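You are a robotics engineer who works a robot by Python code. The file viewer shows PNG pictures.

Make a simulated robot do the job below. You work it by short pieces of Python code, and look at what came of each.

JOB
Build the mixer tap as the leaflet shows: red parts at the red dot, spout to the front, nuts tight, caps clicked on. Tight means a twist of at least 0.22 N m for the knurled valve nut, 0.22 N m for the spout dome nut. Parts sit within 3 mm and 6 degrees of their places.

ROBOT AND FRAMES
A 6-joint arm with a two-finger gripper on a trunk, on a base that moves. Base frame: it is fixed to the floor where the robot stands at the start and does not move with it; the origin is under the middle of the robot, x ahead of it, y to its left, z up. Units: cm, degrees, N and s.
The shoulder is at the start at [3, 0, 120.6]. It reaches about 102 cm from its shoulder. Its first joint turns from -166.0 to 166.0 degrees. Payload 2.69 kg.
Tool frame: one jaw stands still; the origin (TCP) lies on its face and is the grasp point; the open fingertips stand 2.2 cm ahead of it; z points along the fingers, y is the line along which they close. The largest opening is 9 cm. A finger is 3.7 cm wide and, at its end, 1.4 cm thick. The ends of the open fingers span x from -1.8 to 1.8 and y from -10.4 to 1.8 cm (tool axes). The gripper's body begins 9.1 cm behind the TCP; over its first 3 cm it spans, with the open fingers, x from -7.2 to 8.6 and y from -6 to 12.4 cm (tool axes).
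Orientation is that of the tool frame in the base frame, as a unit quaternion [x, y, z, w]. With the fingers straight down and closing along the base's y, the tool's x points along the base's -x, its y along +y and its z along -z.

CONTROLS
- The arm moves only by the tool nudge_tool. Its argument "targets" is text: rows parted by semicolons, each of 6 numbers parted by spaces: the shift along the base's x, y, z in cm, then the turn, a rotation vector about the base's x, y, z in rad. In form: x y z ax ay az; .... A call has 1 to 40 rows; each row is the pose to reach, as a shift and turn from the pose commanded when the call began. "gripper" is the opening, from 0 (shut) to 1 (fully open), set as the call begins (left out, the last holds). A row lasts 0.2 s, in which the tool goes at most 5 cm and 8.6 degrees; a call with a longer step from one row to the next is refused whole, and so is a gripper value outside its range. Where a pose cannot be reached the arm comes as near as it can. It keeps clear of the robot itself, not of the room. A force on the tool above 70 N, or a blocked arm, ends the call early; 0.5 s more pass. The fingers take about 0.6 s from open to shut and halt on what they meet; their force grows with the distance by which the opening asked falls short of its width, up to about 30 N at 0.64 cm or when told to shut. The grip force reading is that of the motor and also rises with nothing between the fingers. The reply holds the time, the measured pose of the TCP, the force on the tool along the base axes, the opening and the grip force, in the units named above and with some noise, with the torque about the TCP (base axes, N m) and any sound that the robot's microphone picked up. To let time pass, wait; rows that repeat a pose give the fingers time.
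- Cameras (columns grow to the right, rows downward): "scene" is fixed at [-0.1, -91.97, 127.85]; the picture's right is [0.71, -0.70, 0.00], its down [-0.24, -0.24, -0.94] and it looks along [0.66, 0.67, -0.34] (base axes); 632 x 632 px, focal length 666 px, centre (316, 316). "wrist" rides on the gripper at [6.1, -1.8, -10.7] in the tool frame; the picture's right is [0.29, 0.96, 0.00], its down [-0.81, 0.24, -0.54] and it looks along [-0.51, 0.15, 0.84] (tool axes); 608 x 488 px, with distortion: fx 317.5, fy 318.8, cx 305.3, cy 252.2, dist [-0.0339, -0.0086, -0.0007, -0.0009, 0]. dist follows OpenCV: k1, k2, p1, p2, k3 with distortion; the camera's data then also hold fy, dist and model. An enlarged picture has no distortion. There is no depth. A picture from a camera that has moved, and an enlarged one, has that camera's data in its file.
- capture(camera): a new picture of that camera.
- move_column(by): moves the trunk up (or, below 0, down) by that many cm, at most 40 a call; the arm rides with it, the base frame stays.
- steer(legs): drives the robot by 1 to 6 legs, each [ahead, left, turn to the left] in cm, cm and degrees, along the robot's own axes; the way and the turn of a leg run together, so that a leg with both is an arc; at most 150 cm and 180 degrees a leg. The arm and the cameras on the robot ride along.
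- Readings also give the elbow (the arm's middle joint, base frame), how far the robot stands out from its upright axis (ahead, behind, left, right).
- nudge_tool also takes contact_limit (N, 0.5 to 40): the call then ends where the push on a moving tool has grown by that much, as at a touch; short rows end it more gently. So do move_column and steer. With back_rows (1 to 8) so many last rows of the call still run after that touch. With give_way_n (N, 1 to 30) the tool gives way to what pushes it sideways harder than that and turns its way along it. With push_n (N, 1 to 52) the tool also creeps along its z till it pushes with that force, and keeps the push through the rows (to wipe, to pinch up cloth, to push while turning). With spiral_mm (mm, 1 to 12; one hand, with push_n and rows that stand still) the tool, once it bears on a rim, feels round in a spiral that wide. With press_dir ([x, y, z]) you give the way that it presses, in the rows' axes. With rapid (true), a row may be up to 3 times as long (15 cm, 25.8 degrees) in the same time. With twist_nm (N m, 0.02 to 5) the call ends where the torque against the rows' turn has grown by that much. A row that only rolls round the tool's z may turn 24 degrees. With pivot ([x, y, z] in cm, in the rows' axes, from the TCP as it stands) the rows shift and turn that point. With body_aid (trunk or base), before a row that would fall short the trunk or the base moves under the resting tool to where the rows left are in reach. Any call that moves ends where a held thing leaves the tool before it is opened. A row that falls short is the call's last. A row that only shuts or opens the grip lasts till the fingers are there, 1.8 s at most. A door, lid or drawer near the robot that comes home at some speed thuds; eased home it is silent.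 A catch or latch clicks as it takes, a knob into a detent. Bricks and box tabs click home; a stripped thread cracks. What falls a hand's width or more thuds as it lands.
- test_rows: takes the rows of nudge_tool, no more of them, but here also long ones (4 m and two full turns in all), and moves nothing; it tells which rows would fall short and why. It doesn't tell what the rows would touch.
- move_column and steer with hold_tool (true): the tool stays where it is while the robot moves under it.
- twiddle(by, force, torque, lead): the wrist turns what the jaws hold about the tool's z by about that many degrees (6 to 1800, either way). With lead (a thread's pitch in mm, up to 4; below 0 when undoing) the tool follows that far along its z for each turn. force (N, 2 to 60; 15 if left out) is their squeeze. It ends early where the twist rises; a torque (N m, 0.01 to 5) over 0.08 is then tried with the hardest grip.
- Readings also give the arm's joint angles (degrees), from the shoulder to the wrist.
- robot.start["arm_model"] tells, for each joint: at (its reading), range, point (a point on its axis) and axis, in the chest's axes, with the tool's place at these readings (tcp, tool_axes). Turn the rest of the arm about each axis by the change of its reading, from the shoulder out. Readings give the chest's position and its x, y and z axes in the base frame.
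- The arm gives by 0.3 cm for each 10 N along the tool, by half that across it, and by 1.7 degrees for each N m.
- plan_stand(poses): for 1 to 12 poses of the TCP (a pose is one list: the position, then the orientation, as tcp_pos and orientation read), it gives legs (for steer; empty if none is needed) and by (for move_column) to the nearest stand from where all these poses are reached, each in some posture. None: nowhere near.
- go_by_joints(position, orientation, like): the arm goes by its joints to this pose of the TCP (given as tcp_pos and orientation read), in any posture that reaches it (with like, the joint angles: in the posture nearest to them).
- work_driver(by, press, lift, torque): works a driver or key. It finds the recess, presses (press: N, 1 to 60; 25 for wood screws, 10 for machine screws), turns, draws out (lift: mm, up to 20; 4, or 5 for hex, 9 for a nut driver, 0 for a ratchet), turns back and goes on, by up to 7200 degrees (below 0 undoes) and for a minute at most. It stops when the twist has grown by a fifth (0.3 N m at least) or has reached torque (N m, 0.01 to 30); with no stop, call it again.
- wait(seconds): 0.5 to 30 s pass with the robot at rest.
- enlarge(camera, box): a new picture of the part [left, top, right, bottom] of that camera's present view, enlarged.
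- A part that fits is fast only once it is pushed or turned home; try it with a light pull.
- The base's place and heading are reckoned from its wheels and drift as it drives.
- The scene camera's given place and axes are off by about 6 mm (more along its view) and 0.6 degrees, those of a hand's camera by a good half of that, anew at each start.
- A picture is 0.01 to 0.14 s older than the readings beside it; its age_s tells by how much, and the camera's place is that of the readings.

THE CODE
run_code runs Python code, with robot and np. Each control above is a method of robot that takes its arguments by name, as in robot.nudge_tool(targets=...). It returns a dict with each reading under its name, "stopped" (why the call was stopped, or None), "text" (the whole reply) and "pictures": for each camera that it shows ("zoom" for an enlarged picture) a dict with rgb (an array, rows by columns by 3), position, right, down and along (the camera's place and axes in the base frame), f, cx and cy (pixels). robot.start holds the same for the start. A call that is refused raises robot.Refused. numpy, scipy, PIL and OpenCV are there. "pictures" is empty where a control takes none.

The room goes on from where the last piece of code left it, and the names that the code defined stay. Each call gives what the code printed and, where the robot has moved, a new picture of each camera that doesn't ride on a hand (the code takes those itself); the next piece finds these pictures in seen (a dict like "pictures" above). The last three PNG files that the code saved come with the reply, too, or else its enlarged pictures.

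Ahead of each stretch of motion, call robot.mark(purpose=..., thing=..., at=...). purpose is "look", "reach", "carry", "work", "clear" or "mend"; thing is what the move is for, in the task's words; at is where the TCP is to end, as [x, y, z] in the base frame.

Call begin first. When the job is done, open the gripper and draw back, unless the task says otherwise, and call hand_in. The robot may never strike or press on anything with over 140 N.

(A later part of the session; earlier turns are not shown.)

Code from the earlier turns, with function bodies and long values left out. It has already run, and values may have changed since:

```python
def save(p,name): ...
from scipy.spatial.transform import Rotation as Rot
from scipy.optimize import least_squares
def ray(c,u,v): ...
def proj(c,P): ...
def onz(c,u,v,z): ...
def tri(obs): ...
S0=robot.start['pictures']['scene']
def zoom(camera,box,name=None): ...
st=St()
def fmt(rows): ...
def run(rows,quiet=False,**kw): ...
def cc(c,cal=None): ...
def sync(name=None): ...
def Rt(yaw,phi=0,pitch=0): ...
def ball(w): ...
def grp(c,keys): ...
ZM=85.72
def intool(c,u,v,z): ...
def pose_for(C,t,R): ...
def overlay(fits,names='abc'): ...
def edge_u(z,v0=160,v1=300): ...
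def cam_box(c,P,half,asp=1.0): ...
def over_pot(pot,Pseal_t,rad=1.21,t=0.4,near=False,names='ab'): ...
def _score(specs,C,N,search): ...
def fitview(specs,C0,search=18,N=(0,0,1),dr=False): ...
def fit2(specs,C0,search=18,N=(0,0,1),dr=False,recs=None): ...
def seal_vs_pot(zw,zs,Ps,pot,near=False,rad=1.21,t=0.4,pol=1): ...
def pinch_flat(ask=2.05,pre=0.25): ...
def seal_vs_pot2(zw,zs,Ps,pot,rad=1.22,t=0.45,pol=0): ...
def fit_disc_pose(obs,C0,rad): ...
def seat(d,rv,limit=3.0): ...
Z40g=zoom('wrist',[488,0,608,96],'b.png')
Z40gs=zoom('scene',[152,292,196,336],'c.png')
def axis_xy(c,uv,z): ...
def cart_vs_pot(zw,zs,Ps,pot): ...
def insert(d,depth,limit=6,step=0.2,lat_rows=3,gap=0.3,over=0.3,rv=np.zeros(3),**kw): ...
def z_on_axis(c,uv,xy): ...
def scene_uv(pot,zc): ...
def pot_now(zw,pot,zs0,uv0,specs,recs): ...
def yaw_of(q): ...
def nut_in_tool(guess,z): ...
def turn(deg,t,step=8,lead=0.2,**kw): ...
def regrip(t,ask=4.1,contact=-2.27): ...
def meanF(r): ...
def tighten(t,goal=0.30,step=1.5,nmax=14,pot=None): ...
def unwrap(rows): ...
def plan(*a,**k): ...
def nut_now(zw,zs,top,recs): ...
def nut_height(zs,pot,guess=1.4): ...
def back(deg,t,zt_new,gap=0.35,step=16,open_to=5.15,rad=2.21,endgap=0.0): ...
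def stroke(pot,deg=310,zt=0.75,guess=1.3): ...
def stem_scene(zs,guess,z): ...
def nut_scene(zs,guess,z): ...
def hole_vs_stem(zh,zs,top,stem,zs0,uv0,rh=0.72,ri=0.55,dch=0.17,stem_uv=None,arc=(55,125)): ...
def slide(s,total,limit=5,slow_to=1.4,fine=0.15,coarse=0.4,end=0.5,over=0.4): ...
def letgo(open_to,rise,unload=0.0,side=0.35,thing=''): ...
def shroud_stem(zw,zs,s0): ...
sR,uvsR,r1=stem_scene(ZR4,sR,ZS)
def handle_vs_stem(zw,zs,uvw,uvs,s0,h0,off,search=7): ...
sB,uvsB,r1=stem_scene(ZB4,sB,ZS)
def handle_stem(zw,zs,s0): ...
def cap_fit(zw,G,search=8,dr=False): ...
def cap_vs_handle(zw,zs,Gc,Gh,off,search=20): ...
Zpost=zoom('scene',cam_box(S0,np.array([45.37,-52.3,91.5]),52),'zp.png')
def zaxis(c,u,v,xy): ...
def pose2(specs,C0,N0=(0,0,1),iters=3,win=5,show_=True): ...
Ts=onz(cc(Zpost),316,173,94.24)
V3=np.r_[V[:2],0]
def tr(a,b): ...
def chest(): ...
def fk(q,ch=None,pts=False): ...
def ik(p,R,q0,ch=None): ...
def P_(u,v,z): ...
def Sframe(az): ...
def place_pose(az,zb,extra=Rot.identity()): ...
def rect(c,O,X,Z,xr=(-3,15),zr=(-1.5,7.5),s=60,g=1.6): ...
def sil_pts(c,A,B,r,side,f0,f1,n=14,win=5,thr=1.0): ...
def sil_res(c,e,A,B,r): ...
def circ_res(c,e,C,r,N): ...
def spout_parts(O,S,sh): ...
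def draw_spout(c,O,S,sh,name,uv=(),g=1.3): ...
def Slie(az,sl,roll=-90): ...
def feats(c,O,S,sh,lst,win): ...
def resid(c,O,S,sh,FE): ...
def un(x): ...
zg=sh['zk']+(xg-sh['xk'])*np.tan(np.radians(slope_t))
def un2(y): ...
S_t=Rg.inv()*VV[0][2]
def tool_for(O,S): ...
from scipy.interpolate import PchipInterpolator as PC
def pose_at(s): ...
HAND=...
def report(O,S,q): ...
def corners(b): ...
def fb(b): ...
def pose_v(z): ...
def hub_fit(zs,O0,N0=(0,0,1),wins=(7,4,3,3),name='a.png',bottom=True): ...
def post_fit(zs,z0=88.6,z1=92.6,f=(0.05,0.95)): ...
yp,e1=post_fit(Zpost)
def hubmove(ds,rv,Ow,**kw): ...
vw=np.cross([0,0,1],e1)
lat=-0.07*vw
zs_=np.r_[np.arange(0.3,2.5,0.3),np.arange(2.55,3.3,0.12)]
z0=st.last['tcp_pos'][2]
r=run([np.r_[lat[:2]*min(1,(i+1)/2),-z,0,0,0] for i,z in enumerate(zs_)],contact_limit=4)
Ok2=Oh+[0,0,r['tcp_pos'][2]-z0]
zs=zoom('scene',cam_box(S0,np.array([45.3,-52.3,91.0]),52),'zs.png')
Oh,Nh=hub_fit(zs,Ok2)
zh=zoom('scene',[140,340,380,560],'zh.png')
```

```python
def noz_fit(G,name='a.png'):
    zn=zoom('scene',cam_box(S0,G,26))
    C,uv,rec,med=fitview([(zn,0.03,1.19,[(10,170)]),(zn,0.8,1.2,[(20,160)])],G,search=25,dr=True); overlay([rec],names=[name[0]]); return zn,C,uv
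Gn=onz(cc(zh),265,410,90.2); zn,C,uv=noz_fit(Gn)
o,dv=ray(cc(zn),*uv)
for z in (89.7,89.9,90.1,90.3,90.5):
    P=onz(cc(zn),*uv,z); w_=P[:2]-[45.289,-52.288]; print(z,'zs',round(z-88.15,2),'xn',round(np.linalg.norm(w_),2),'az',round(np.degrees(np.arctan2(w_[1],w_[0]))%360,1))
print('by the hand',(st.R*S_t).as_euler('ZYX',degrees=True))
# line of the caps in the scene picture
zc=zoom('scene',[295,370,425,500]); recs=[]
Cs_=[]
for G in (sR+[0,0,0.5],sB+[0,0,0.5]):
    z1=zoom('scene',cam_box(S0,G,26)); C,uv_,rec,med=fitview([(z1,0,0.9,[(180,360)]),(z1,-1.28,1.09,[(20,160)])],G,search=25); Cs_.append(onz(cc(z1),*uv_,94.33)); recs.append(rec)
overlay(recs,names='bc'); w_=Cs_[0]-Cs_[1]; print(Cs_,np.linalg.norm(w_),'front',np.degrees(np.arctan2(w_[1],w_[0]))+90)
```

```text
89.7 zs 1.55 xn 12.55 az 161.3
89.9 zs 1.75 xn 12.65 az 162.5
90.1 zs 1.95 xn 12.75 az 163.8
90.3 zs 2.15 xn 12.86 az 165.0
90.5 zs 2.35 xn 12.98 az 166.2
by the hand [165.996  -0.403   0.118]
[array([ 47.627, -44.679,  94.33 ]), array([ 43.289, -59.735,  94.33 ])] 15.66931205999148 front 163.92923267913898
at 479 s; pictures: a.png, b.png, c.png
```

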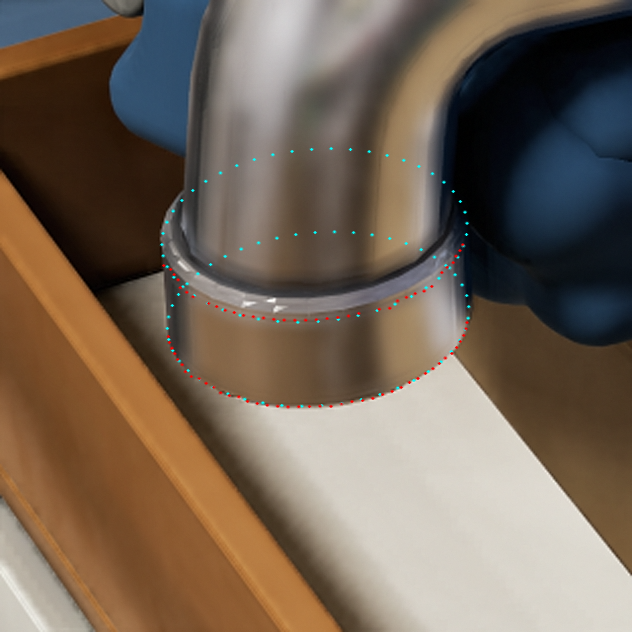

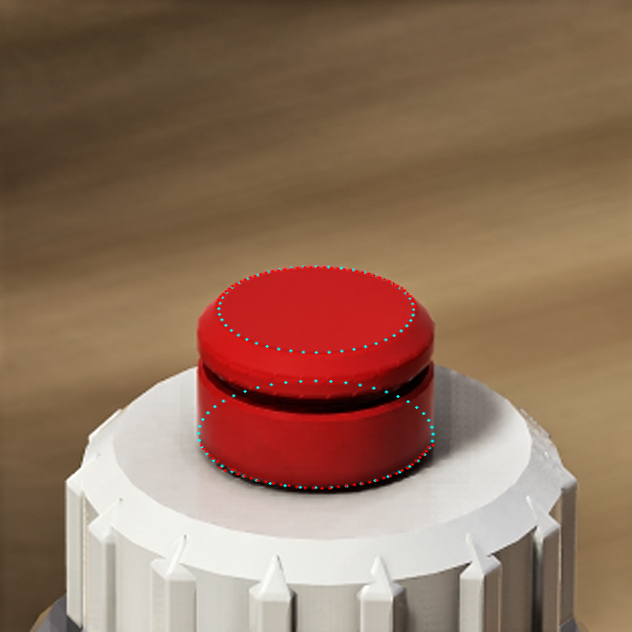

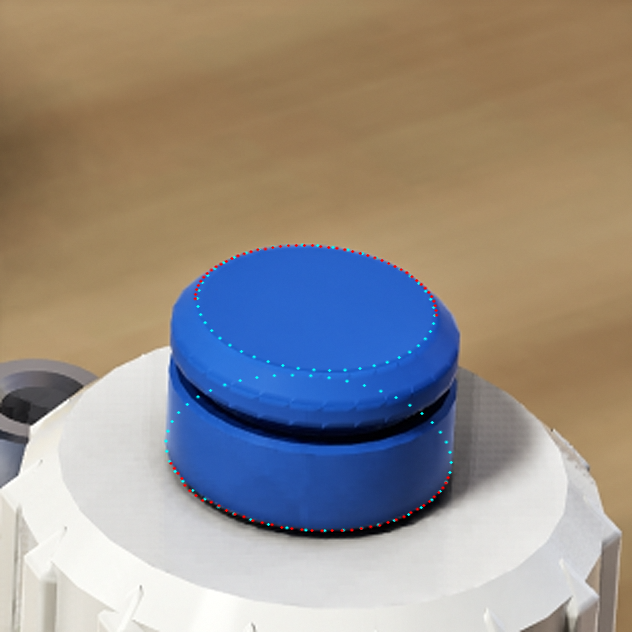

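```python
zt_=st.R.apply([0,0,1]); back_=-zt_.copy(); back_[2]=0; back_/=np.linalg.norm(back_)
ds=[[0,0,0],[0,0,0],[0,0,0.3],back_*0.9+[0,0,0.42],back_*2.4+[0,0,0.45],back_*4.0+[0,0,0.8],back_*5.0+[0,0,1.5]]
robot.mark(purpose='clear',thing='spout',at=[float(v) for v in st.p+ds[-1]])
r=run([np.r_[d_,0,0,0] for d_ in ds],gripper=3.3/9)
c=sync('w.png'); Wsp_side=c
Gn=np.array([33.0,-48.9,90.1]); zn,C,uv=noz_fit(Gn,'a.png')
for z in (89.9,90.1,90.3):
    P=onz(cc(zn),*uv,z); w_=P[:2]-[45.289,-52.288]; print(z,'xn',round(np.linalg.norm(w_),2),'az',round(np.degrees(np.arctan2(w_[1],w_[0]))%360,1))
# leaning ring
pts_s=[(168,330),(215,354),(300,344),(400,305),(468,250),(470,215),(420,199),(340,211),(250,248),(190,295)]
pts_w=[(440,4),(503,60),(508,130),(470,240),(400,340),(320,420),(230,445),(175,395),(168,330),(205,205),(280,110),(360,35)]
xr,fr=fit_disc_pose([(zg,pts_s,1.95),(Z40g,pts_w,1.95)],np.array([61,5.7,86.8]),1.95); print(xr,fr.round(2))
Cl,Nl,recs=pose2([(Z40g,0,1.94,None),(Z40g,0,1.22,None),(zg,0,1.94,None),(zg,0,1.22,None)],xr[:3],np.r_[xr[3:],1],win=6,iters=4); overlay(recs,names='bc')
print('downhill azimuth',np.degrees(np.arctan2(Nl[1],Nl[0])))
```

```text
clock=481.1 tcp_pos=[37.55, -44.03, 95.75] orientation=[0.678, -0.047, -0.108, 0.726] ft_force=[-1.3, -0.6, 1.2] moment=[0.02, 0.02, 0.02] opening=3.26 grasp_force=0.0 | stopped: None
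   > joints allow a turn about the tool's z of: [250.0, -80.0]
   cmd [ 37.76  -44.103  95.916]
89.9 xn 12.82 az 164.4
90.1 xn 12.93 az 165.6
90.3 xn 13.05 az 166.8
Traceback (most recent call last):
  File "code184", line 12, in <module>
    xr,fr=fit_disc_pose([(zg,pts_s,1.95),(Z40g,pts_w,1.95)],np.array([61,5.7,86.8]),1.95); print(xr,fr.round(2))
          ~~~~~~~~~~~~~^^^^^^^^^^^^^^^^^^^^^^^^^^^^^^^^^^^^^^^^^^^^^^^^^^^^^^^^^^^^^^^^^^
  File "code58", line 9, in fit_disc_pose
    s=least_squares(res,np.r_[C0,0,0]); return s.x,s.fun
  File "code58", line 7, in res
    o,d=ray(cc(c),u,v); P=o+d*((x[:3]-o)@N)/(d@N); out.append(np.linalg.norm(P-x[:3])-r)
            ~~^^^
  File "code17", line 7, in cc
    if c.get('_c'): return c
       ^^^^^
AttributeError: 'numpy.float64' object has no attribute 'get'
at 481 s; pictures: scene, w.png, a.png
```

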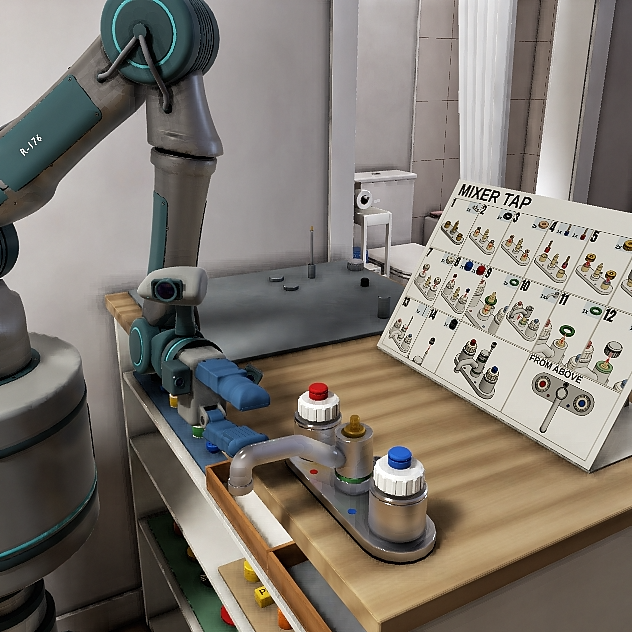

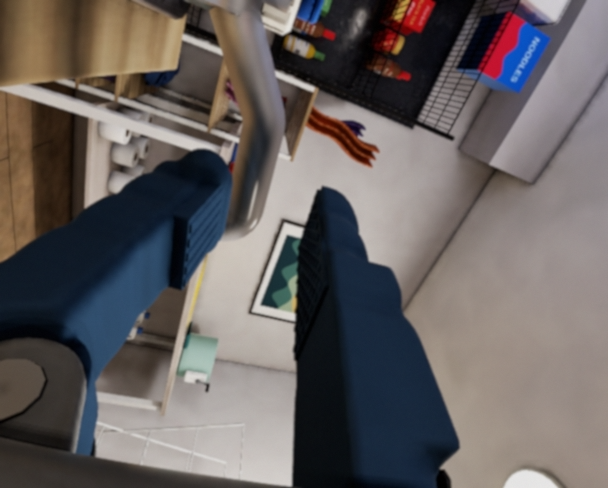

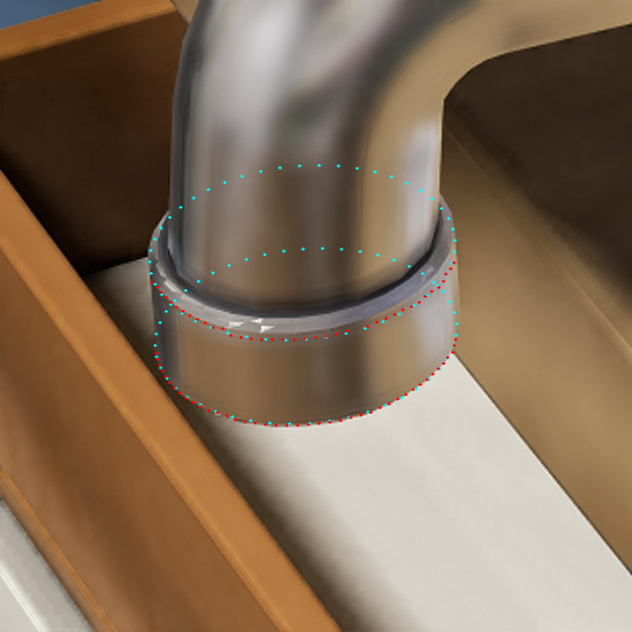

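```python
pts_w=[(440,4),(503,60),(508,130),(470,240),(400,340),(320,420),(230,445),(175,395),(168,330),(205,205),(280,110),(360,35)]
def green_pts(c):
    a=np.asarray(c['rgb']).astype(float); m=(a[...,1]>1.35*a[...,0])&(a[...,1]>1.35*a[...,2])&(a[...,1]>40); ys,xs=np.nonzero(m); return xs.mean(),ys.mean()
Cg0,e_=tri([(cc(Z40g),*green_pts(Z40g)),(cc(Z40gs),*green_pts(Z40gs))]); print(Cg0,e_)
def f(x):
    N=np.r_[x[2:4],1]; N/=np.linalg.norm(N); C=np.r_[x[:2],Cg0[2]+0.15]; return circ_res(Z40g,np.array(pts_w,float),C,1.95,N)
xr=least_squares(f,[Cg0[0],Cg0[1],-0.2,0.2]).x; print(xr)
C0_=np.r_[xr[:2],Cg0[2]+0.15]; N0_=np.r_[xr[2:],1]
Cs0,_,_,_=fitview([(Z40gs,0,1.94,None),(Z40gs,0,1.22,None)],C0_,search=20,N=N0_)
Cl,Nl,recs=pose2([(Z40g,0,1.94,None),(Z40g,0,1.22,None),(Z40gs,0,1.94,None),(Z40gs,0,1.22,None)],np.array([C0_,Cs0]),N0_,win=7,iters=5); overlay(recs,names='bc')
print('downhill azimuth',np.degrees(np.arctan2(Nl[1],Nl[0])))
```

```text
[61.594  6.143 86.513] [0.11734947051459294, 0.11734947051458511]
[61.514  6.325 -0.276  0.118]
pose2 [61.526  6.351 86.741] miss 0.076 N [-0.25   0.096  0.964] tilt 15.5 med 0.72
downhill azimuth 158.8874900771084
at 481 s; pictures: b.png, c.png
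```

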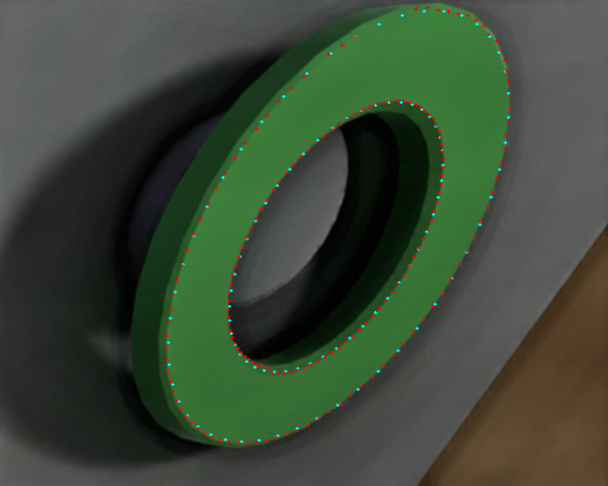

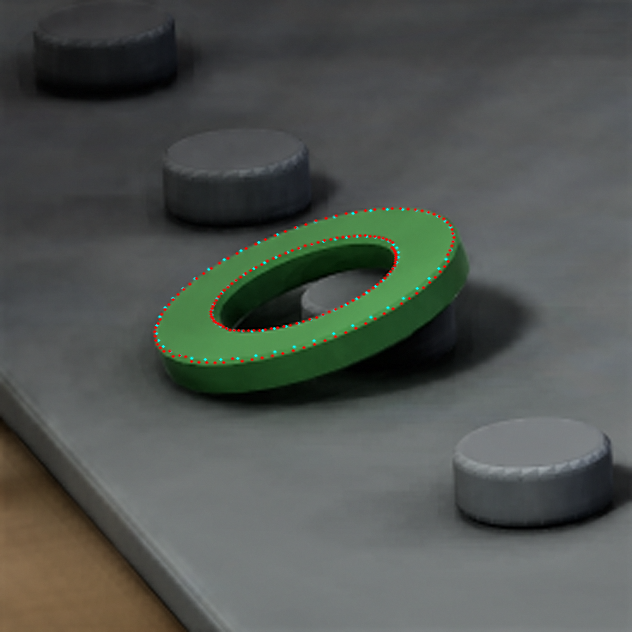

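```python
for uv_ in [(236,152),(533,444),(105,20)]:
    P=onz(cc(Z40gs),*uv_,ZM+0.8); print('stud',P.round(1),Rt(-21).inv().apply(P-Cl).round(1))
yawL=np.degrees(np.arctan2(Nl[1],Nl[0]))-180; print(yawL)
Cm=Cl-0.25*Nl
R1=Rt(yawL,8)
tgt=pose_for(Cm+[0,0,3.3],[0,-2.3,1.55],R1); print(tgt)
qa=np.array(st.last['joint angles']); qb,e=ik(tgt,R1,[-5,5,0,138,0,35,25]); print(qa,qb.round(1),e)
qv,e=ik(tgt+[-0.5,-2.5,6],R1,qb); print(qv.round(1))
qa2,e=ik(st.p+[0.8,2.5,5],st.R,qa); print(qa2.round(1))
qm=(qa2+qv)/2; qm[3]-=6
fQ=PC([0,0.12,0.5,0.86,1],np.array([qa,qa2,qm,qv,qb]))
for s in np.linspace(0,1,16):
    q=fQ(s); p,R,J=fk(q,pts=True); pts=p+R.apply(HAND)
    tapd=min(np.linalg.norm(pts-o_,axis=1).min() for o_ in (sR,np.array([45.3,-52.3,94]),np.array([36.5,-50,93])))
    print(round(s,2),q.round(0),'tcp',p.round(0),'wrist',J[5].round(0),'hand low',pts[:,2].min().round(1),'tap',round(tapd,1),'max v',(pts@V3).max().round(0))
```

```text
stud [64.1 12.  86.5] [-0.4  6.2  0.2]
stud [60.6  0.1 86.5] [-1.4 -6.2  0.2]
stud [66.  18.  86.5] [ 0.1 12.5  0.2]
-21.112509922891604
[62.331  8.25  91.655]
[  55.    44.9    0.   145.1 -131.5  101.3  -86.8] [ -3.5  11.4   0.  136.2  14.6  29.9  12.1] 2.0747847884194925e-12
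[  0.6   3.4   0.  133.7  11.5  40.6  12. ]
[  50.8   35.4    0.   148.9 -127.9   97.2  -91. ]
0.0 [  55.   45.    0.  145. -132.  101.  -87.] tcp [ 37. -44.  96.] wrist [ 42. -21.  94.] hand low 88.6 tap 5.2 max v -13.0
0.07 [  53.   39.    0.  148. -130.   99.  -90.] tcp [ 38. -43.  99.] wrist [ 43. -19.  97.] hand low 91.5 tap 6.9 max v -12.0
0.13 [  50.   35.    0.  149. -127.   97.  -91.] tcp [ 39. -42. 101.] wrist [ 44. -18.  99.] hand low 93.8 tap 8.5 max v -11.0
0.2 [  47.   31.    0.  147. -120.   93.  -87.] tcp [ 39. -41. 102.] wrist [ 46. -18. 101.] hand low 95.3 tap 9.5 max v -10.0
0.27 [  42.   28.    0.  145. -109.   88.  -79.] tcp [ 40. -40. 103.] wrist [ 49. -18. 103.] hand low 96.2 tap 9.1 max v -8.0
0.33 [ 38.  26.   0. 141. -95.  83. -68.] tcp [ 40. -38. 102.] wrist [ 52. -17. 105.] hand low 96.7 tap 9.0 max v -5.0
0.4 [ 33.  23.   0. 138. -79.  77. -56.] tcp [ 41. -34. 101.] wrist [ 56. -16. 107.] hand low 97.4 tap 9.9 max v -0.0
0.47 [ 28.  21.   0. 136. -65.  72. -44.] tcp [ 44. -29.  99.] wrist [ 58. -14. 109.] hand low 97.0 tap 12.9 max v 5.0
0.53 [ 23.  18.   0. 135. -51.  66. -34.] tcp [ 46. -24.  97.] wrist [ 60. -12. 112.] hand low 95.5 tap 17.4 max v 11.0
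0.6 [ 18.  14.   0. 135. -36.  61. -23.] tcp [ 49. -17.  96.] wrist [ 61.  -8. 114.] hand low 93.8 tap 23.6 max v 17.0
0.67 [ 13.  10.   0. 134. -20.  56. -10.] tcp [ 52. -10.  95.] wrist [ 61.  -5. 117.] hand low 93.1 tap 30.9 max v 23.0
0.73 [  8.   7.   0. 134.  -5.  51.   1.] tcp [56. -3. 96.] wrist [ 61.  -2. 119.] hand low 93.6 tap 38.3 max v 27.0
0.8 [  4.   4.   0. 134.   6.  45.   9.] tcp [60.  3. 97.] wrist [ 61.   1. 121.] hand low 94.8 tap 44.1 max v 30.0
0.87 [  0.   3.   0. 134.  12.  40.  12.] tcp [62.  6. 98.] wrist [ 61.   3. 121.] hand low 95.5 tap 46.9 max v 33.0
0.93 [ -2.   6.   0. 135.  14.  35.  12.] tcp [63.  8. 96.] wrist [ 61.   4. 119.] hand low 93.5 tap 48.0 max v 35.0
1.0 [ -3.  11.   0. 136.  15.  30.  12.] tcp [62.  8. 92.] wrist [ 61.   5. 115.] hand low 89.5 tap 48.0 max v 35.0
at 481 s; pictures: none, as the robot has not moved
```

```python
R1=Rt(-31,10)
tgt=pose_for(Cm+[0,0,3.2],[0,-2.25,1.75],R1); print(tgt)
qb,e=ik(tgt,R1,qb); qv,e=ik(tgt+[-0.7,-2.5,6],R1,qb)
qa2=qa+np.array([-3,-9,0,-1.5,4,-4,-1]); qm=(qa2+qv)/2; qm[3]-=5; qm[1]-=3
fQ=PC([0,0.13,0.5,0.86,1],np.array([qa,qa2,qm,qv,qb]))
def joint_rows(fQ,n,p_end=None,R_end=None,ramp=(3,4)):
    ss=np.linspace(0,1,301); PS=[fk(fQ(s)) for s in ss]; Pp=np.array([p for p,R in PS])
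    ds=np.sqrt((np.linalg.norm(np.diff(Pp,axis=0),axis=1)/4.0)**2+np.array([np.degrees((PS[i+1][1]*PS[i][1].inv()).magnitude())/7.5 for i in range(300)])**2)
    L=np.r_[0,np.cumsum(ds)]; k=np.arange(n)+0.5; w=np.minimum(1,np.minimum(k/ramp[0],(n-k)/ramp[1])); f=np.cumsum(w)/w.sum()
    p0,R0=PS[0]; ep=st.p-p0; eR=(st.R*R0.inv()).as_rotvec(); rows=[]
    for fi,s in zip(f,np.interp(f*L[-1],L,ss)):
        p,R=fk(fQ(s)); p=p+ep*(1-fi); R=Rot.from_rotvec(eR*(1-fi))*R; rows.append(np.r_[p-st.p,(R*st.R.inv()).as_rotvec()])
    rows=unwrap(rows); a=np.vstack([np.zeros(6),rows])
    print('steps',np.linalg.norm(np.diff(a[:,:3],axis=0),axis=1).max().round(2),round(max(np.degrees((Rot.from_rotvec(a[i+1,3:])*Rot.from_rotvec(a[i,3:]).inv()).magnitude()) for i in range(n)),1)); return rows
rows=joint_rows(fQ,25)
for q_ in rows[:8]+rows[8::3]:
    p=st.p+q_[:3]; R=Rot.from_rotvec(q_[3:])*st.R; pts=p+R.apply(HAND); tapd=min(np.linalg.norm(pts-o_,axis=1).min() for o_ in (sR,np.array([45.3,-52.3,94]),np.array([36.5,-50,93])))
    print(p.round(1),pts[:,2].min().round(1),round(tapd,1))
print(robot.test_rows(targets=fmt(rows))['text'][:400])
```

```text
[62.573  7.965 91.814]
steps 3.97 11.9
[ 37.9 -44.4  96.6] 89.1 4.9
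[ 38.7 -44.8  99.3] 91.5 4.9
[ 39.9 -44.8 102.9] 94.8 7.5
[ 40.2 -44.  104.4] 96.5 8.6
[ 40.2 -42.7 104.8] 97.6 8.9
[ 40.4 -41.2 104.6] 98.4 8.7
[ 40.8 -39.3 104. ] 98.9 8.7
[ 41.4 -37.3 103.2] 99.5 9.0
[ 42.1 -35.  102.2] 100.0 9.7
[ 45.5 -26.9  98.8] 97.5 15.1
[ 49.6 -17.4  96.5] 94.7 23.5
[54.3 -7.5 95.9] 93.8 33.3
[59.8  2.6 97.3] 95.1 43.3
[62.7  7.9 92.6] 90.4 47.2
every row is in reach
at 481 s; pictures: scene
```

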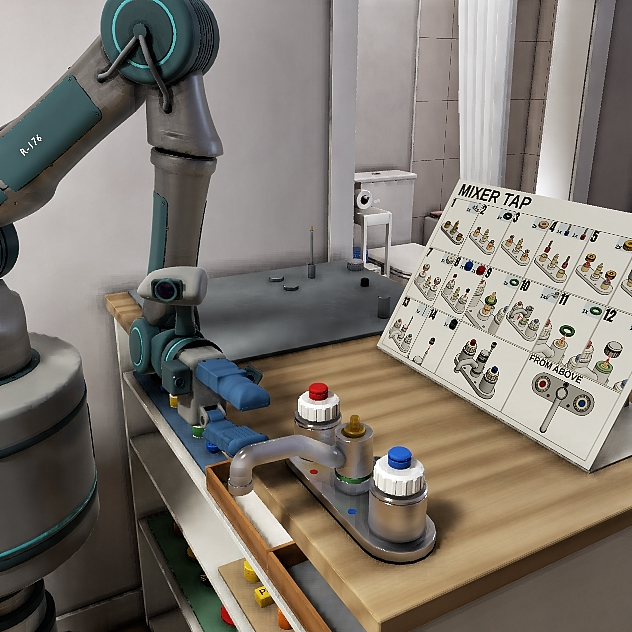

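```python
rows=joint_rows(fQ,29,ramp=(4,4))
robot.mark(purpose='reach',thing='second green ring',at=[float(v) for v in pose_for(Cm,[0,-2.05,1.75],R1)])
r=run(rows,rapid=True,gripper=4.4/9); print(r['joint angles'])
c=sync('w.png')
zw=zoom('wrist',cam_box(c,Cl,66,0.8))
zs=zoom('scene',cam_box(S0,Cl+[0,0,1],30))
Cw,_,_,_=fitview([(zw,0,1.94,None),(zw,0,1.22,None)],Cl,search=40,N=Nl)
Cs0,_,_,_=fitview([(Z40gs,0,1.94,None),(Z40gs,0,1.22,None)],Cl,search=10,N=Nl)
Cl2,Nl2,recs=pose2([(zw,0,1.94,None),(zw,0,1.22,None),(Z40gs,0,1.94,None),(Z40gs,0,1.22,None)],np.array([Cw,Cs0]),Nl,win=6,iters=4); overlay(recs[:1],names='a')
save(zs,'zs.png')
uv=proj(cc(zw),recs[0][1]); print(onz(cc(zw),*uv,86.74),intool(zw,*uv,86.74))
```

```text
steps 3.49 10.3
clock=487.7 tcp_pos=[62.53, 8.05, 91.79] orientation=[0.268, 0.959, 0.088, 0.025] ft_force=[-0.6, 0.1, 0.3] moment=[0.0, -0.01, -0.02] opening=4.37 grasp_force=0.2 | stopped: None
   > joints allow a turn about the tool's z of: [150.0, -190.0]
   cmd [62.573  7.965 91.814]
[-2.2, 9.9, 0.0, 137.9, 19.4, 27.6, 16.8]
pose2 [61.491  6.437 86.713] miss 0.072 N [-0.27   0.093  0.958] tilt 16.6 med 1.38
[61.444  6.454 86.74 ] [ 0.113 -2.778  4.582]
at 488 s; pictures: scene, w.png, a.png, zs.png
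```

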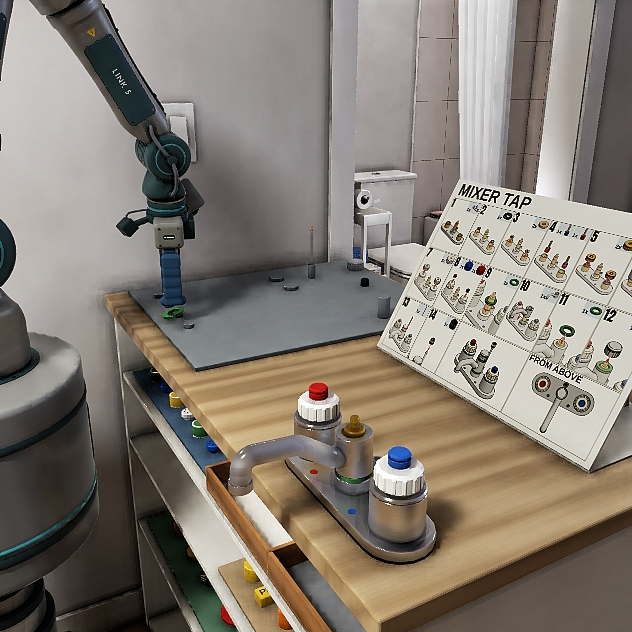

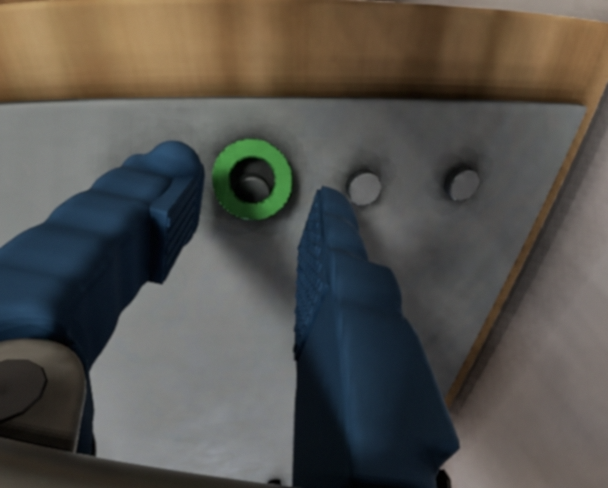

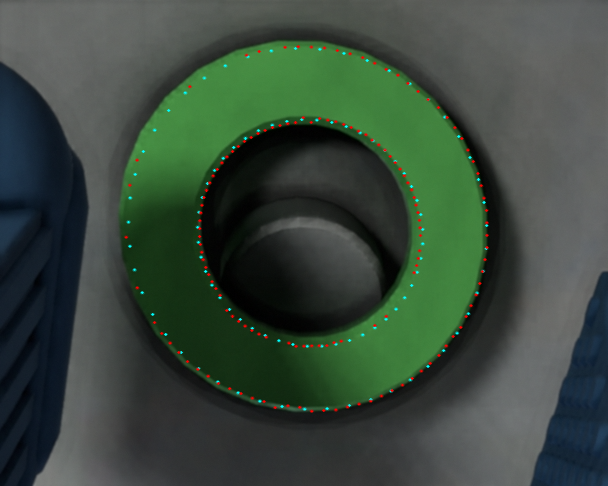

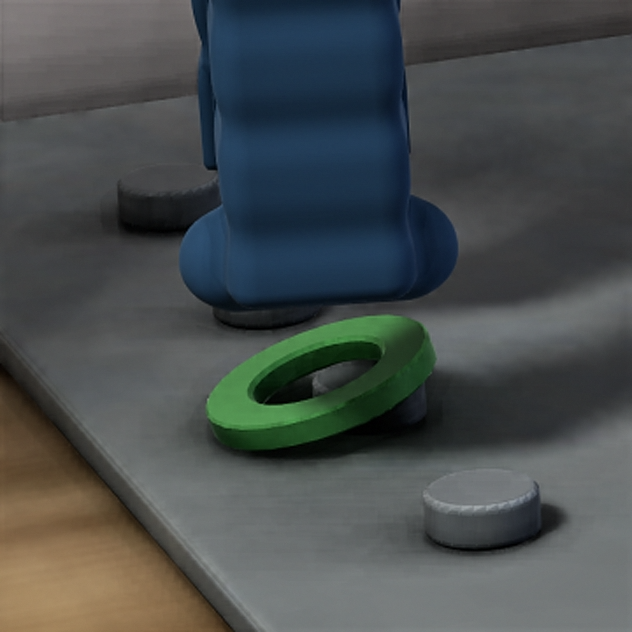

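```python
Ct=onz(cc(zw),*uv,86.72)-0.03*st.R.apply([0,1,0]); Cm=Ct-0.25*Nl2
d=Cm-(st.p+st.R.apply([0,-2.14,1.73])); print(d)
r=seat(d,np.zeros(3),limit=2.5)
c=sync('w.png')
zw=zoom('wrist',cam_box(c,Ct,85,0.8),'zw.png')
zs=zoom('scene',cam_box(S0,Cl+[0,0,0.5],24),'zs.png')
Cw,uv,rec,med=fitview([(zw,0,1.95,None),(zw,0,1.22,None)],Ct,search=25,N=Nl2); print(intool(zw,*uv,86.72),med, 'ball z',(st.p+st.R.apply(ball(4.37)))[2]-ZM)
```

```text
[-0.101 -0.075 -3.185]
clock=491.1 tcp_pos=[62.51, 8.14, 88.58] orientation=[0.268, 0.959, 0.088, 0.025] ft_force=[0.5, 0.7, 2.4] moment=[-0.04, 0.01, 0.03] opening=4.37 grasp_force=0.1 | stopped: stopped in row 14: the force on the tool changed by as much as was asked; the commanded pose now lies on the row's line, as far along as the tool got
   > joints allow a turn about the tool's z of: [160.0, -180.0]
   > stopped in row 14: the force on the tool changed by as much as was asked; the commanded pose now lies on the row's line, as far along as the tool got
   cmd [62.51  8.14 88.58]
[ 0.056 -2.131  1.45 ] 1.1790231927216284 ball z 0.649768019408512
at 491 s; pictures: scene, w.png, zw.png, zs.png
```

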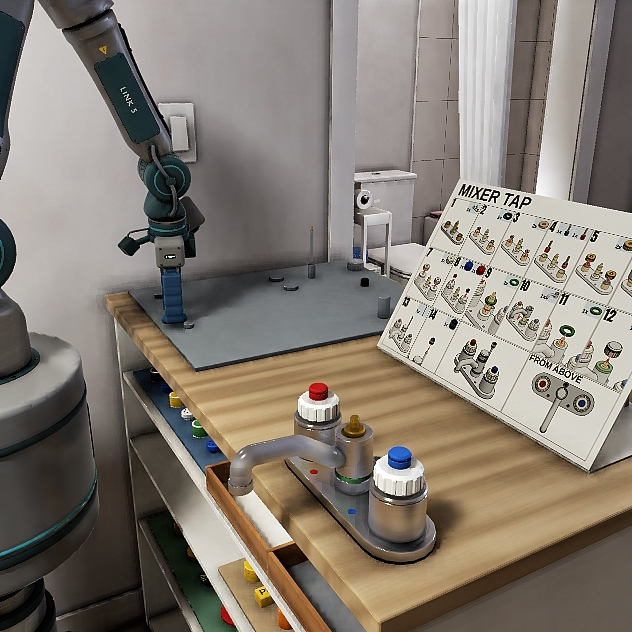

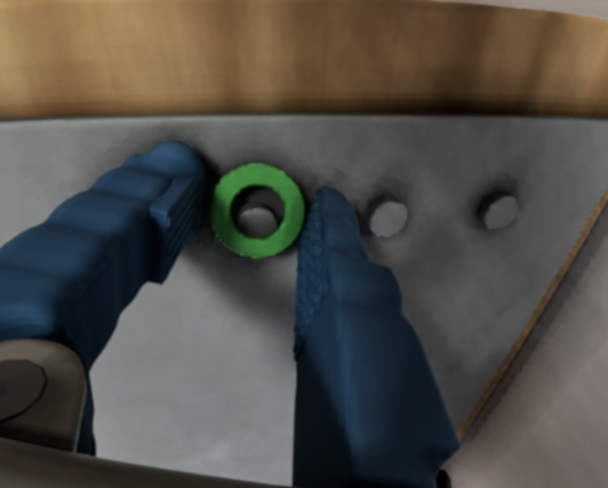

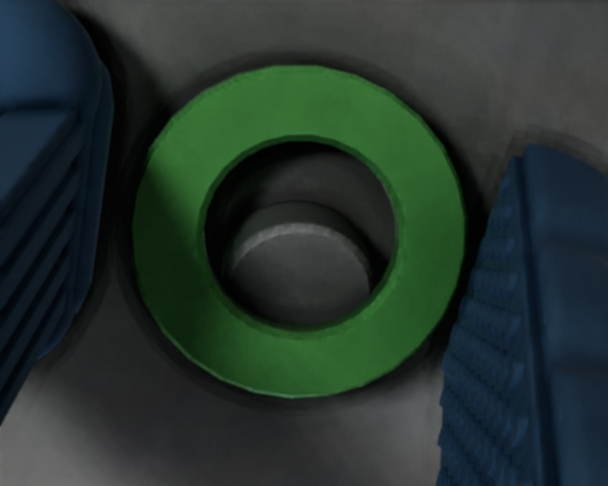

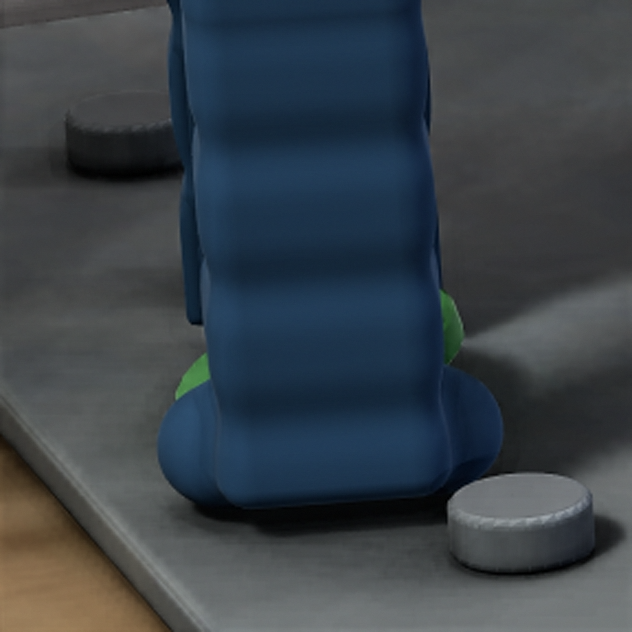

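```python
r=run([[0,0,-0.08,0,0,0]]*3,gripper=3.5/9)
c=sync('w.png')
zw=zoom('wrist',cam_box(c,Ct,85,0.8),'zw.png')
Cw,uv,rec,med=fitview([(zw,0,1.95,None),(zw,0,1.22,None)],Ct,search=25,N=Nl2)
Cq,Nq,recs=pose2([(zw,0,1.95,None),(zw,0,1.22,None)],Cw,Nl2,win=5,iters=3); overlay(recs)
t_ring=intool(zw,*proj(cc(zw),Cq),86.74); n_ring=st.R.inv().apply(Nl2); print(t_ring,n_ring,st.R.inv().apply(Nq))
```

```text
clock=492.0 tcp_pos=[62.53, 8.16, 88.54] orientation=[0.268, 0.959, 0.087, 0.024] ft_force=[-0.5, 0.0, -0.4] moment=[0.0, -0.03, 0.01] opening=3.74 grasp_force=12.0 | stopped: None
   > mean force: [-0.03, 0.29, 0.74]
   > joints allow a turn about the tool's z of: [160.0, -180.0]
   cmd [62.369  7.967 88.451]
pose2 [61.474  6.636 86.74 ] miss 0 N [-0.353  0.139  0.925] tilt 22.3 med 1.12
[ 0.086 -1.924  1.427] [ 0.282  0.112 -0.953] [ 0.378  0.103 -0.92 ]
at 492 s; pictures: scene, w.png, zw.png, a.png
```

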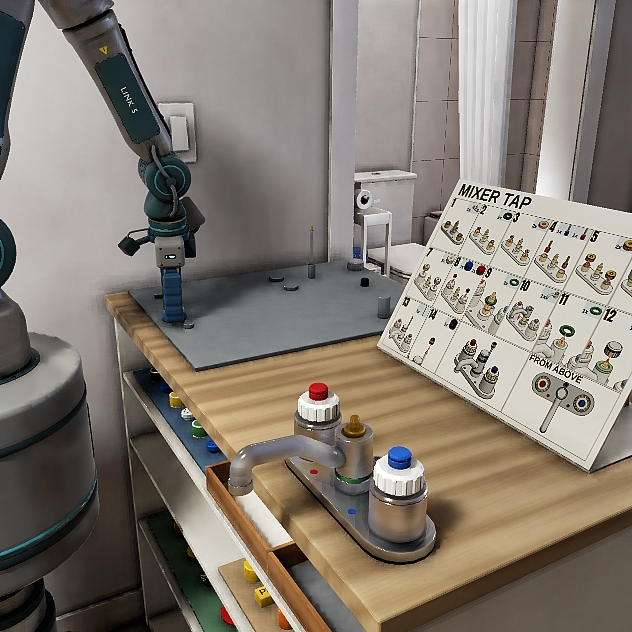

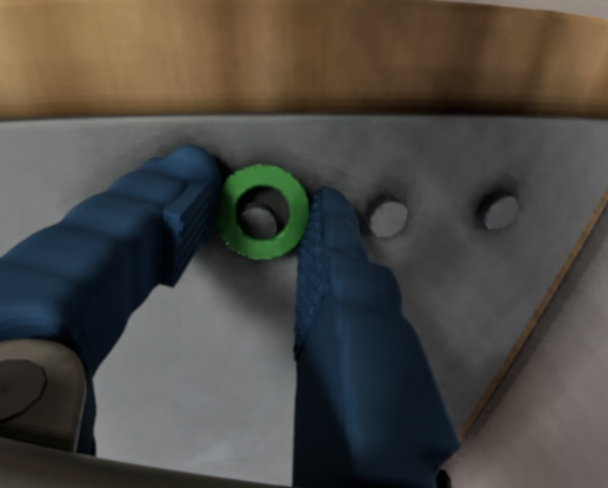

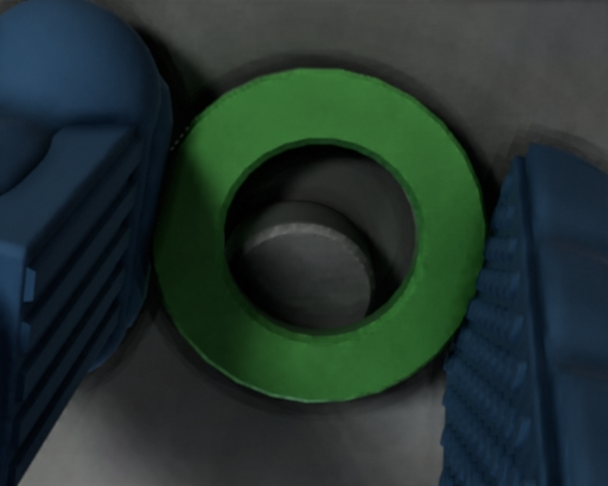

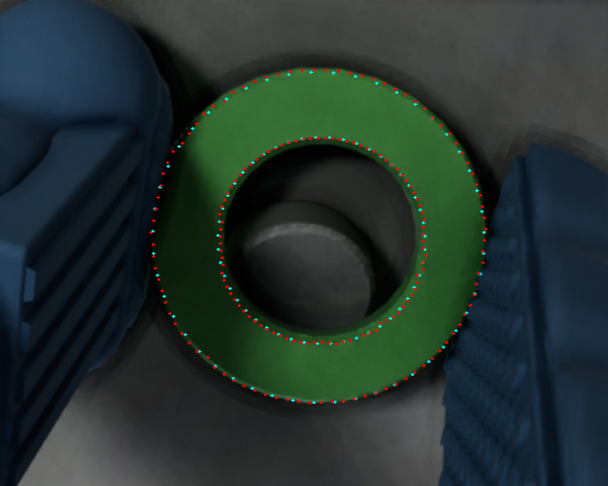

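```python
def level_R(yaw,n):
    R=Rt(yaw); a=R.apply(n); ax_=np.cross(a,[0,0,1]); return Rot.from_rotvec(ax_/np.linalg.norm(ax_)*np.arccos(a[2]/np.linalg.norm(a)))*R
n_ring=n_ring/np.linalg.norm(n_ring)
R1=level_R(42,n_ring); print(R1.apply(n_ring),R1.apply([0,0,-1]))
Ptip=np.array([45.30,-52.31,94.32])
tgt=pose_for(Ptip+[0,0,0.5+0.75],t_ring,R1); print(tgt)
way=[st.p+[0,0,5],[57,-22,100],[tgt[0]+1.2,tgt[1]+3.5,100],tgt+[0,0,1.0],tgt]
rows=plan(way,R1,vmax=3.6,blend=[3,10,2.5,1.2],amax=0.9,rmax=7,rot_span=(0.06,0.9)); print(len(rows),robot.test_rows(targets=fmt(rows))['text'][:300])
robot.mark(purpose='carry',thing='second green ring',at=[float(v) for v in pose_for([45.3,-52.31,93.1],t_ring,R1)])
r=run(rows); print(r['joint angles'])
c=sync('w.png')
G=st.p+st.R.apply(t_ring)
zw=zoom('wrist',cam_box(c,G,85,0.8),'zw.png')
zs=zoom('scene',cam_box(S0,Ptip,40),'zs.png')
```

```text
[-0. -0.  1.] [0.285 0.105 0.953]
[ 44.511 -50.662  97.121]
23 every row is in reach
clock=497.7 tcp_pos=[44.56, -50.43, 97.1] orientation=[-0.353, 0.923, 0.001, -0.152] ft_force=[0.2, -1.3, 0.1] moment=[0.03, -0.01, 0.03] opening=3.74 grasp_force=11.7 | stopped: None
   > joints allow a turn about the tool's z of: [260.0, -70.0]
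   cmd [ 44.511 -50.662  97.121]
[63.7, 30.3, 0.0, 95.3, -20.7, 57.9, -93.7]
at 498 s; pictures: scene, w.png, zw.png, zs.png
```

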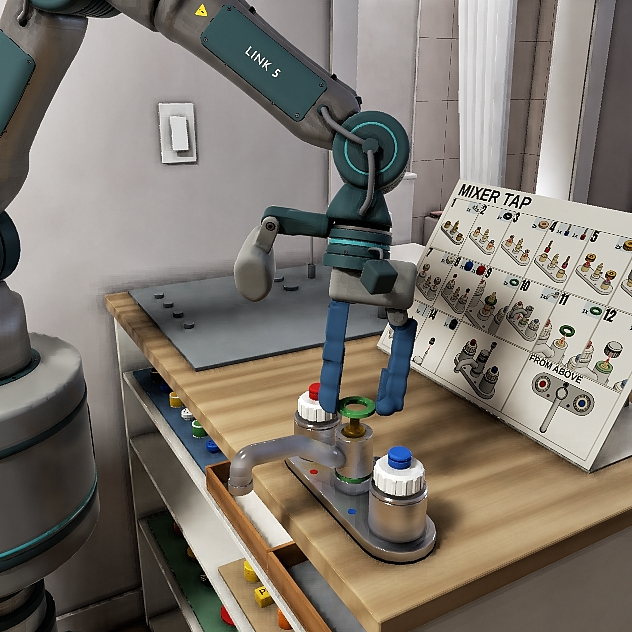

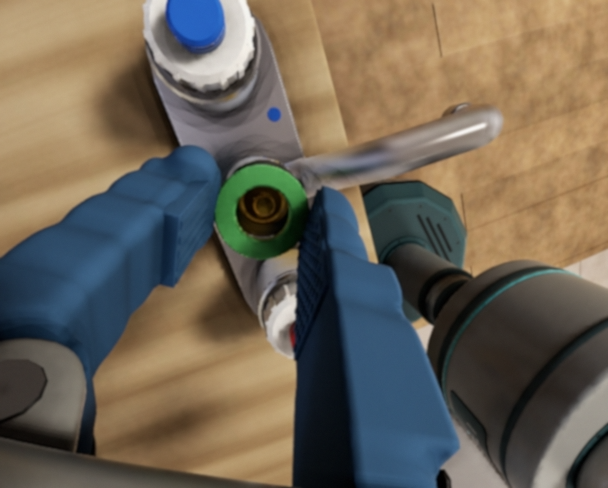

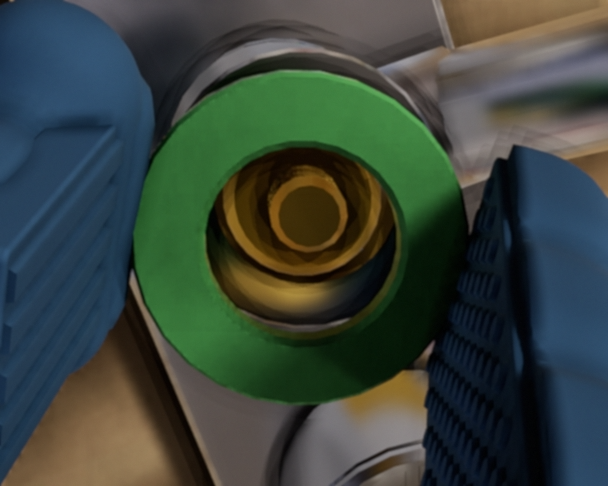

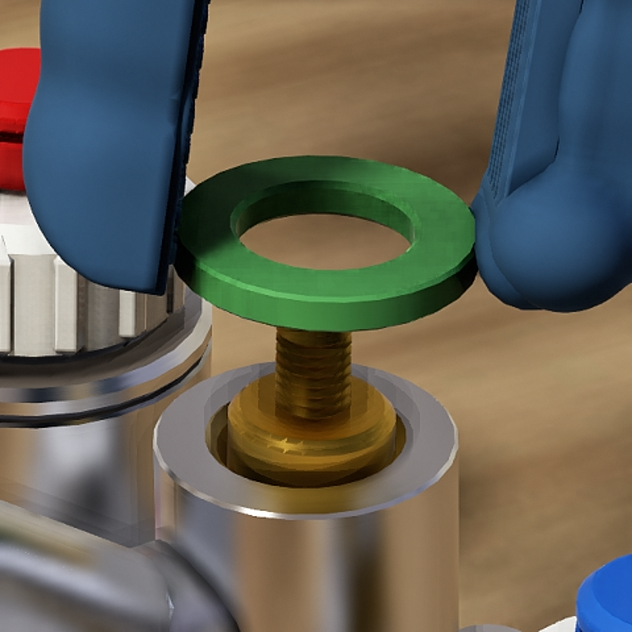

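```python
Wr2=c
Gw=onz(cc(zw),300,240,G[2]); Gs=onz(cc(zs),325,226,G[2])
Cr,Nr,recs=pose2([(zw,0,1.95,None),(zw,0,1.21,None),(zs,0,1.95,None),(zs,0,1.21,None)],np.array([Gw,Gs]),win=7,iters=4)
Tw=onz(cc(zw),309,214,94.3)
# the tip in the scene: stored picture, shifted by how far the shoulder has moved since
_,uvA,_,_=fitview([(Zpost,-0.2,1.1,[(330,30),(150,210)]),(Zpost,0,0.9,[(20,160)])],np.array([45.3,-52.3,92.95]),search=12)
_,uvB,recB,_=fitview([(zs,-0.2,1.1,[(330,30),(150,210)]),(zs,0,0.9,[(20,160)])],np.array([45.3,-52.3,92.95]),search=12)
mv=onz(cc(zs),*uvB,92.95)-onz(cc(Zpost),*uvA,92.95); print('shoulder moved',mv)
Tip=fit2([(zw,0,0.4,None),(Zpost,0,0.4,None)],np.array([Tw,Ts]),recs=recs,search=5,dr=True)
overlay(recs[:3]); print('tip-ring',Tip-Cr)
Zn_w=zoom('wrist',[400,60,540,172],'c.png')
```

```text
pose2 [ 45.348 -52.325  95.625] miss 0.048 N [-0.013 -0.021  1.   ] tilt 1.4 med 1.55
shoulder moved [-0.001  0.002  0.   ]
fit2 [ 45.186 -52.356  94.392] miss 0.031 [([309.6, 216.5], 0.09, np.float64(-0.009)), ([315.9, 171.0], 0.22, np.float64(0.0))]
tip-ring [-0.162 -0.031 -1.233]
at 498 s; pictures: a.png, b.png, c.png
```

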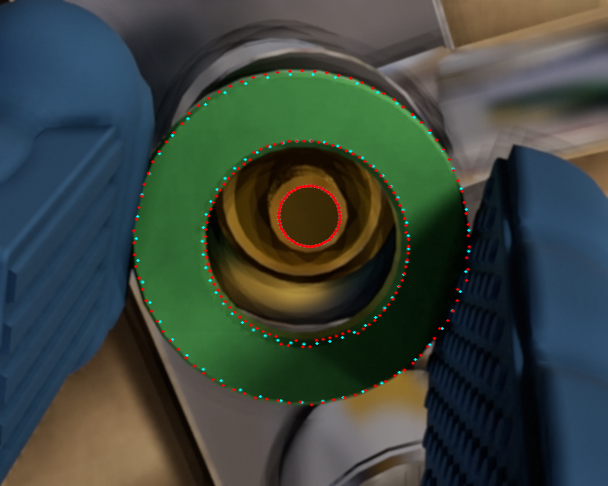

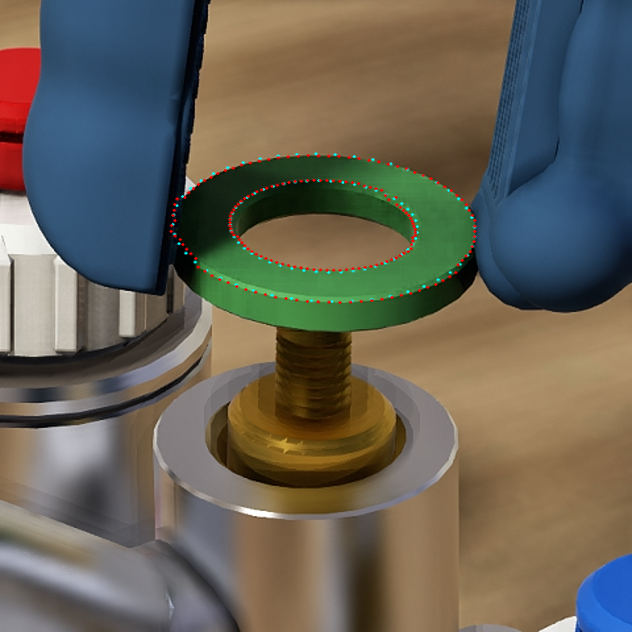

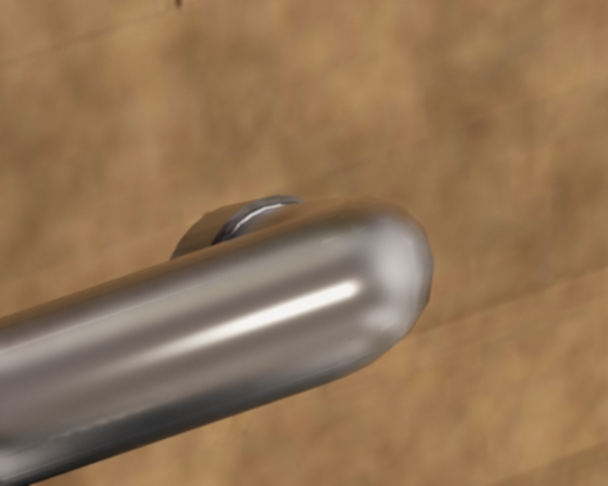

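```python
for z in (92.8,93.1):
    P=onz(cc(Zn_w),250,325,z); w_=P[:2]-Tip[:2]; print('spout azimuth',np.degrees(np.arctan2(w_[1],w_[0]))%360,np.linalg.norm(w_))
zs_=np.r_[0.3,0.7,1.1,1.5,1.8,2.0,2.15,2.3,2.42,2.54,2.66,2.78,2.9]
z0=st.last['tcp_pos'][2]
r=run([np.r_[np.array([-0.15,-0.03])*min(1,(i+1)/3),-z,0,0,0] for i,z in enumerate(zs_)],contact_limit=2.5); print(z0-r['tcp_pos'][2])
c=sync()
G=st.p+st.R.apply(t_ring)
zw=zoom('wrist',cam_box(c,G,85,0.8),'zw.png')
zs=zoom('scene',cam_box(S0,Ptip-[0,0,1],40),'zs.png')
```

```text
spout azimuth 163.94793304878675 11.091246370577728
spout azimuth 164.21223170089482 10.883292644492458
clock=499.9 tcp_pos=[44.47, -50.68, 95.01] orientation=[-0.353, 0.923, 0.001, -0.152] ft_force=[-0.3, -0.3, 0.6] moment=[-0.01, 0.0, 0.01] opening=3.74 grasp_force=11.6 | stopped: stopped in row 9: the force on the tool changed by as much as was asked; the commanded pose now lies on the row's line, as far along as the tool got
   > joints allow a turn about the tool's z of: [260.0, -80.0]
   > stopped in row 9: the force on the tool changed by as much as was asked; the commanded pose now lies on the row's line, as far along as the tool got
   cmd [ 44.47 -50.68  95.01]
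2.089999999999989
at 500 s; pictures: scene, zw.png, zs.png
```

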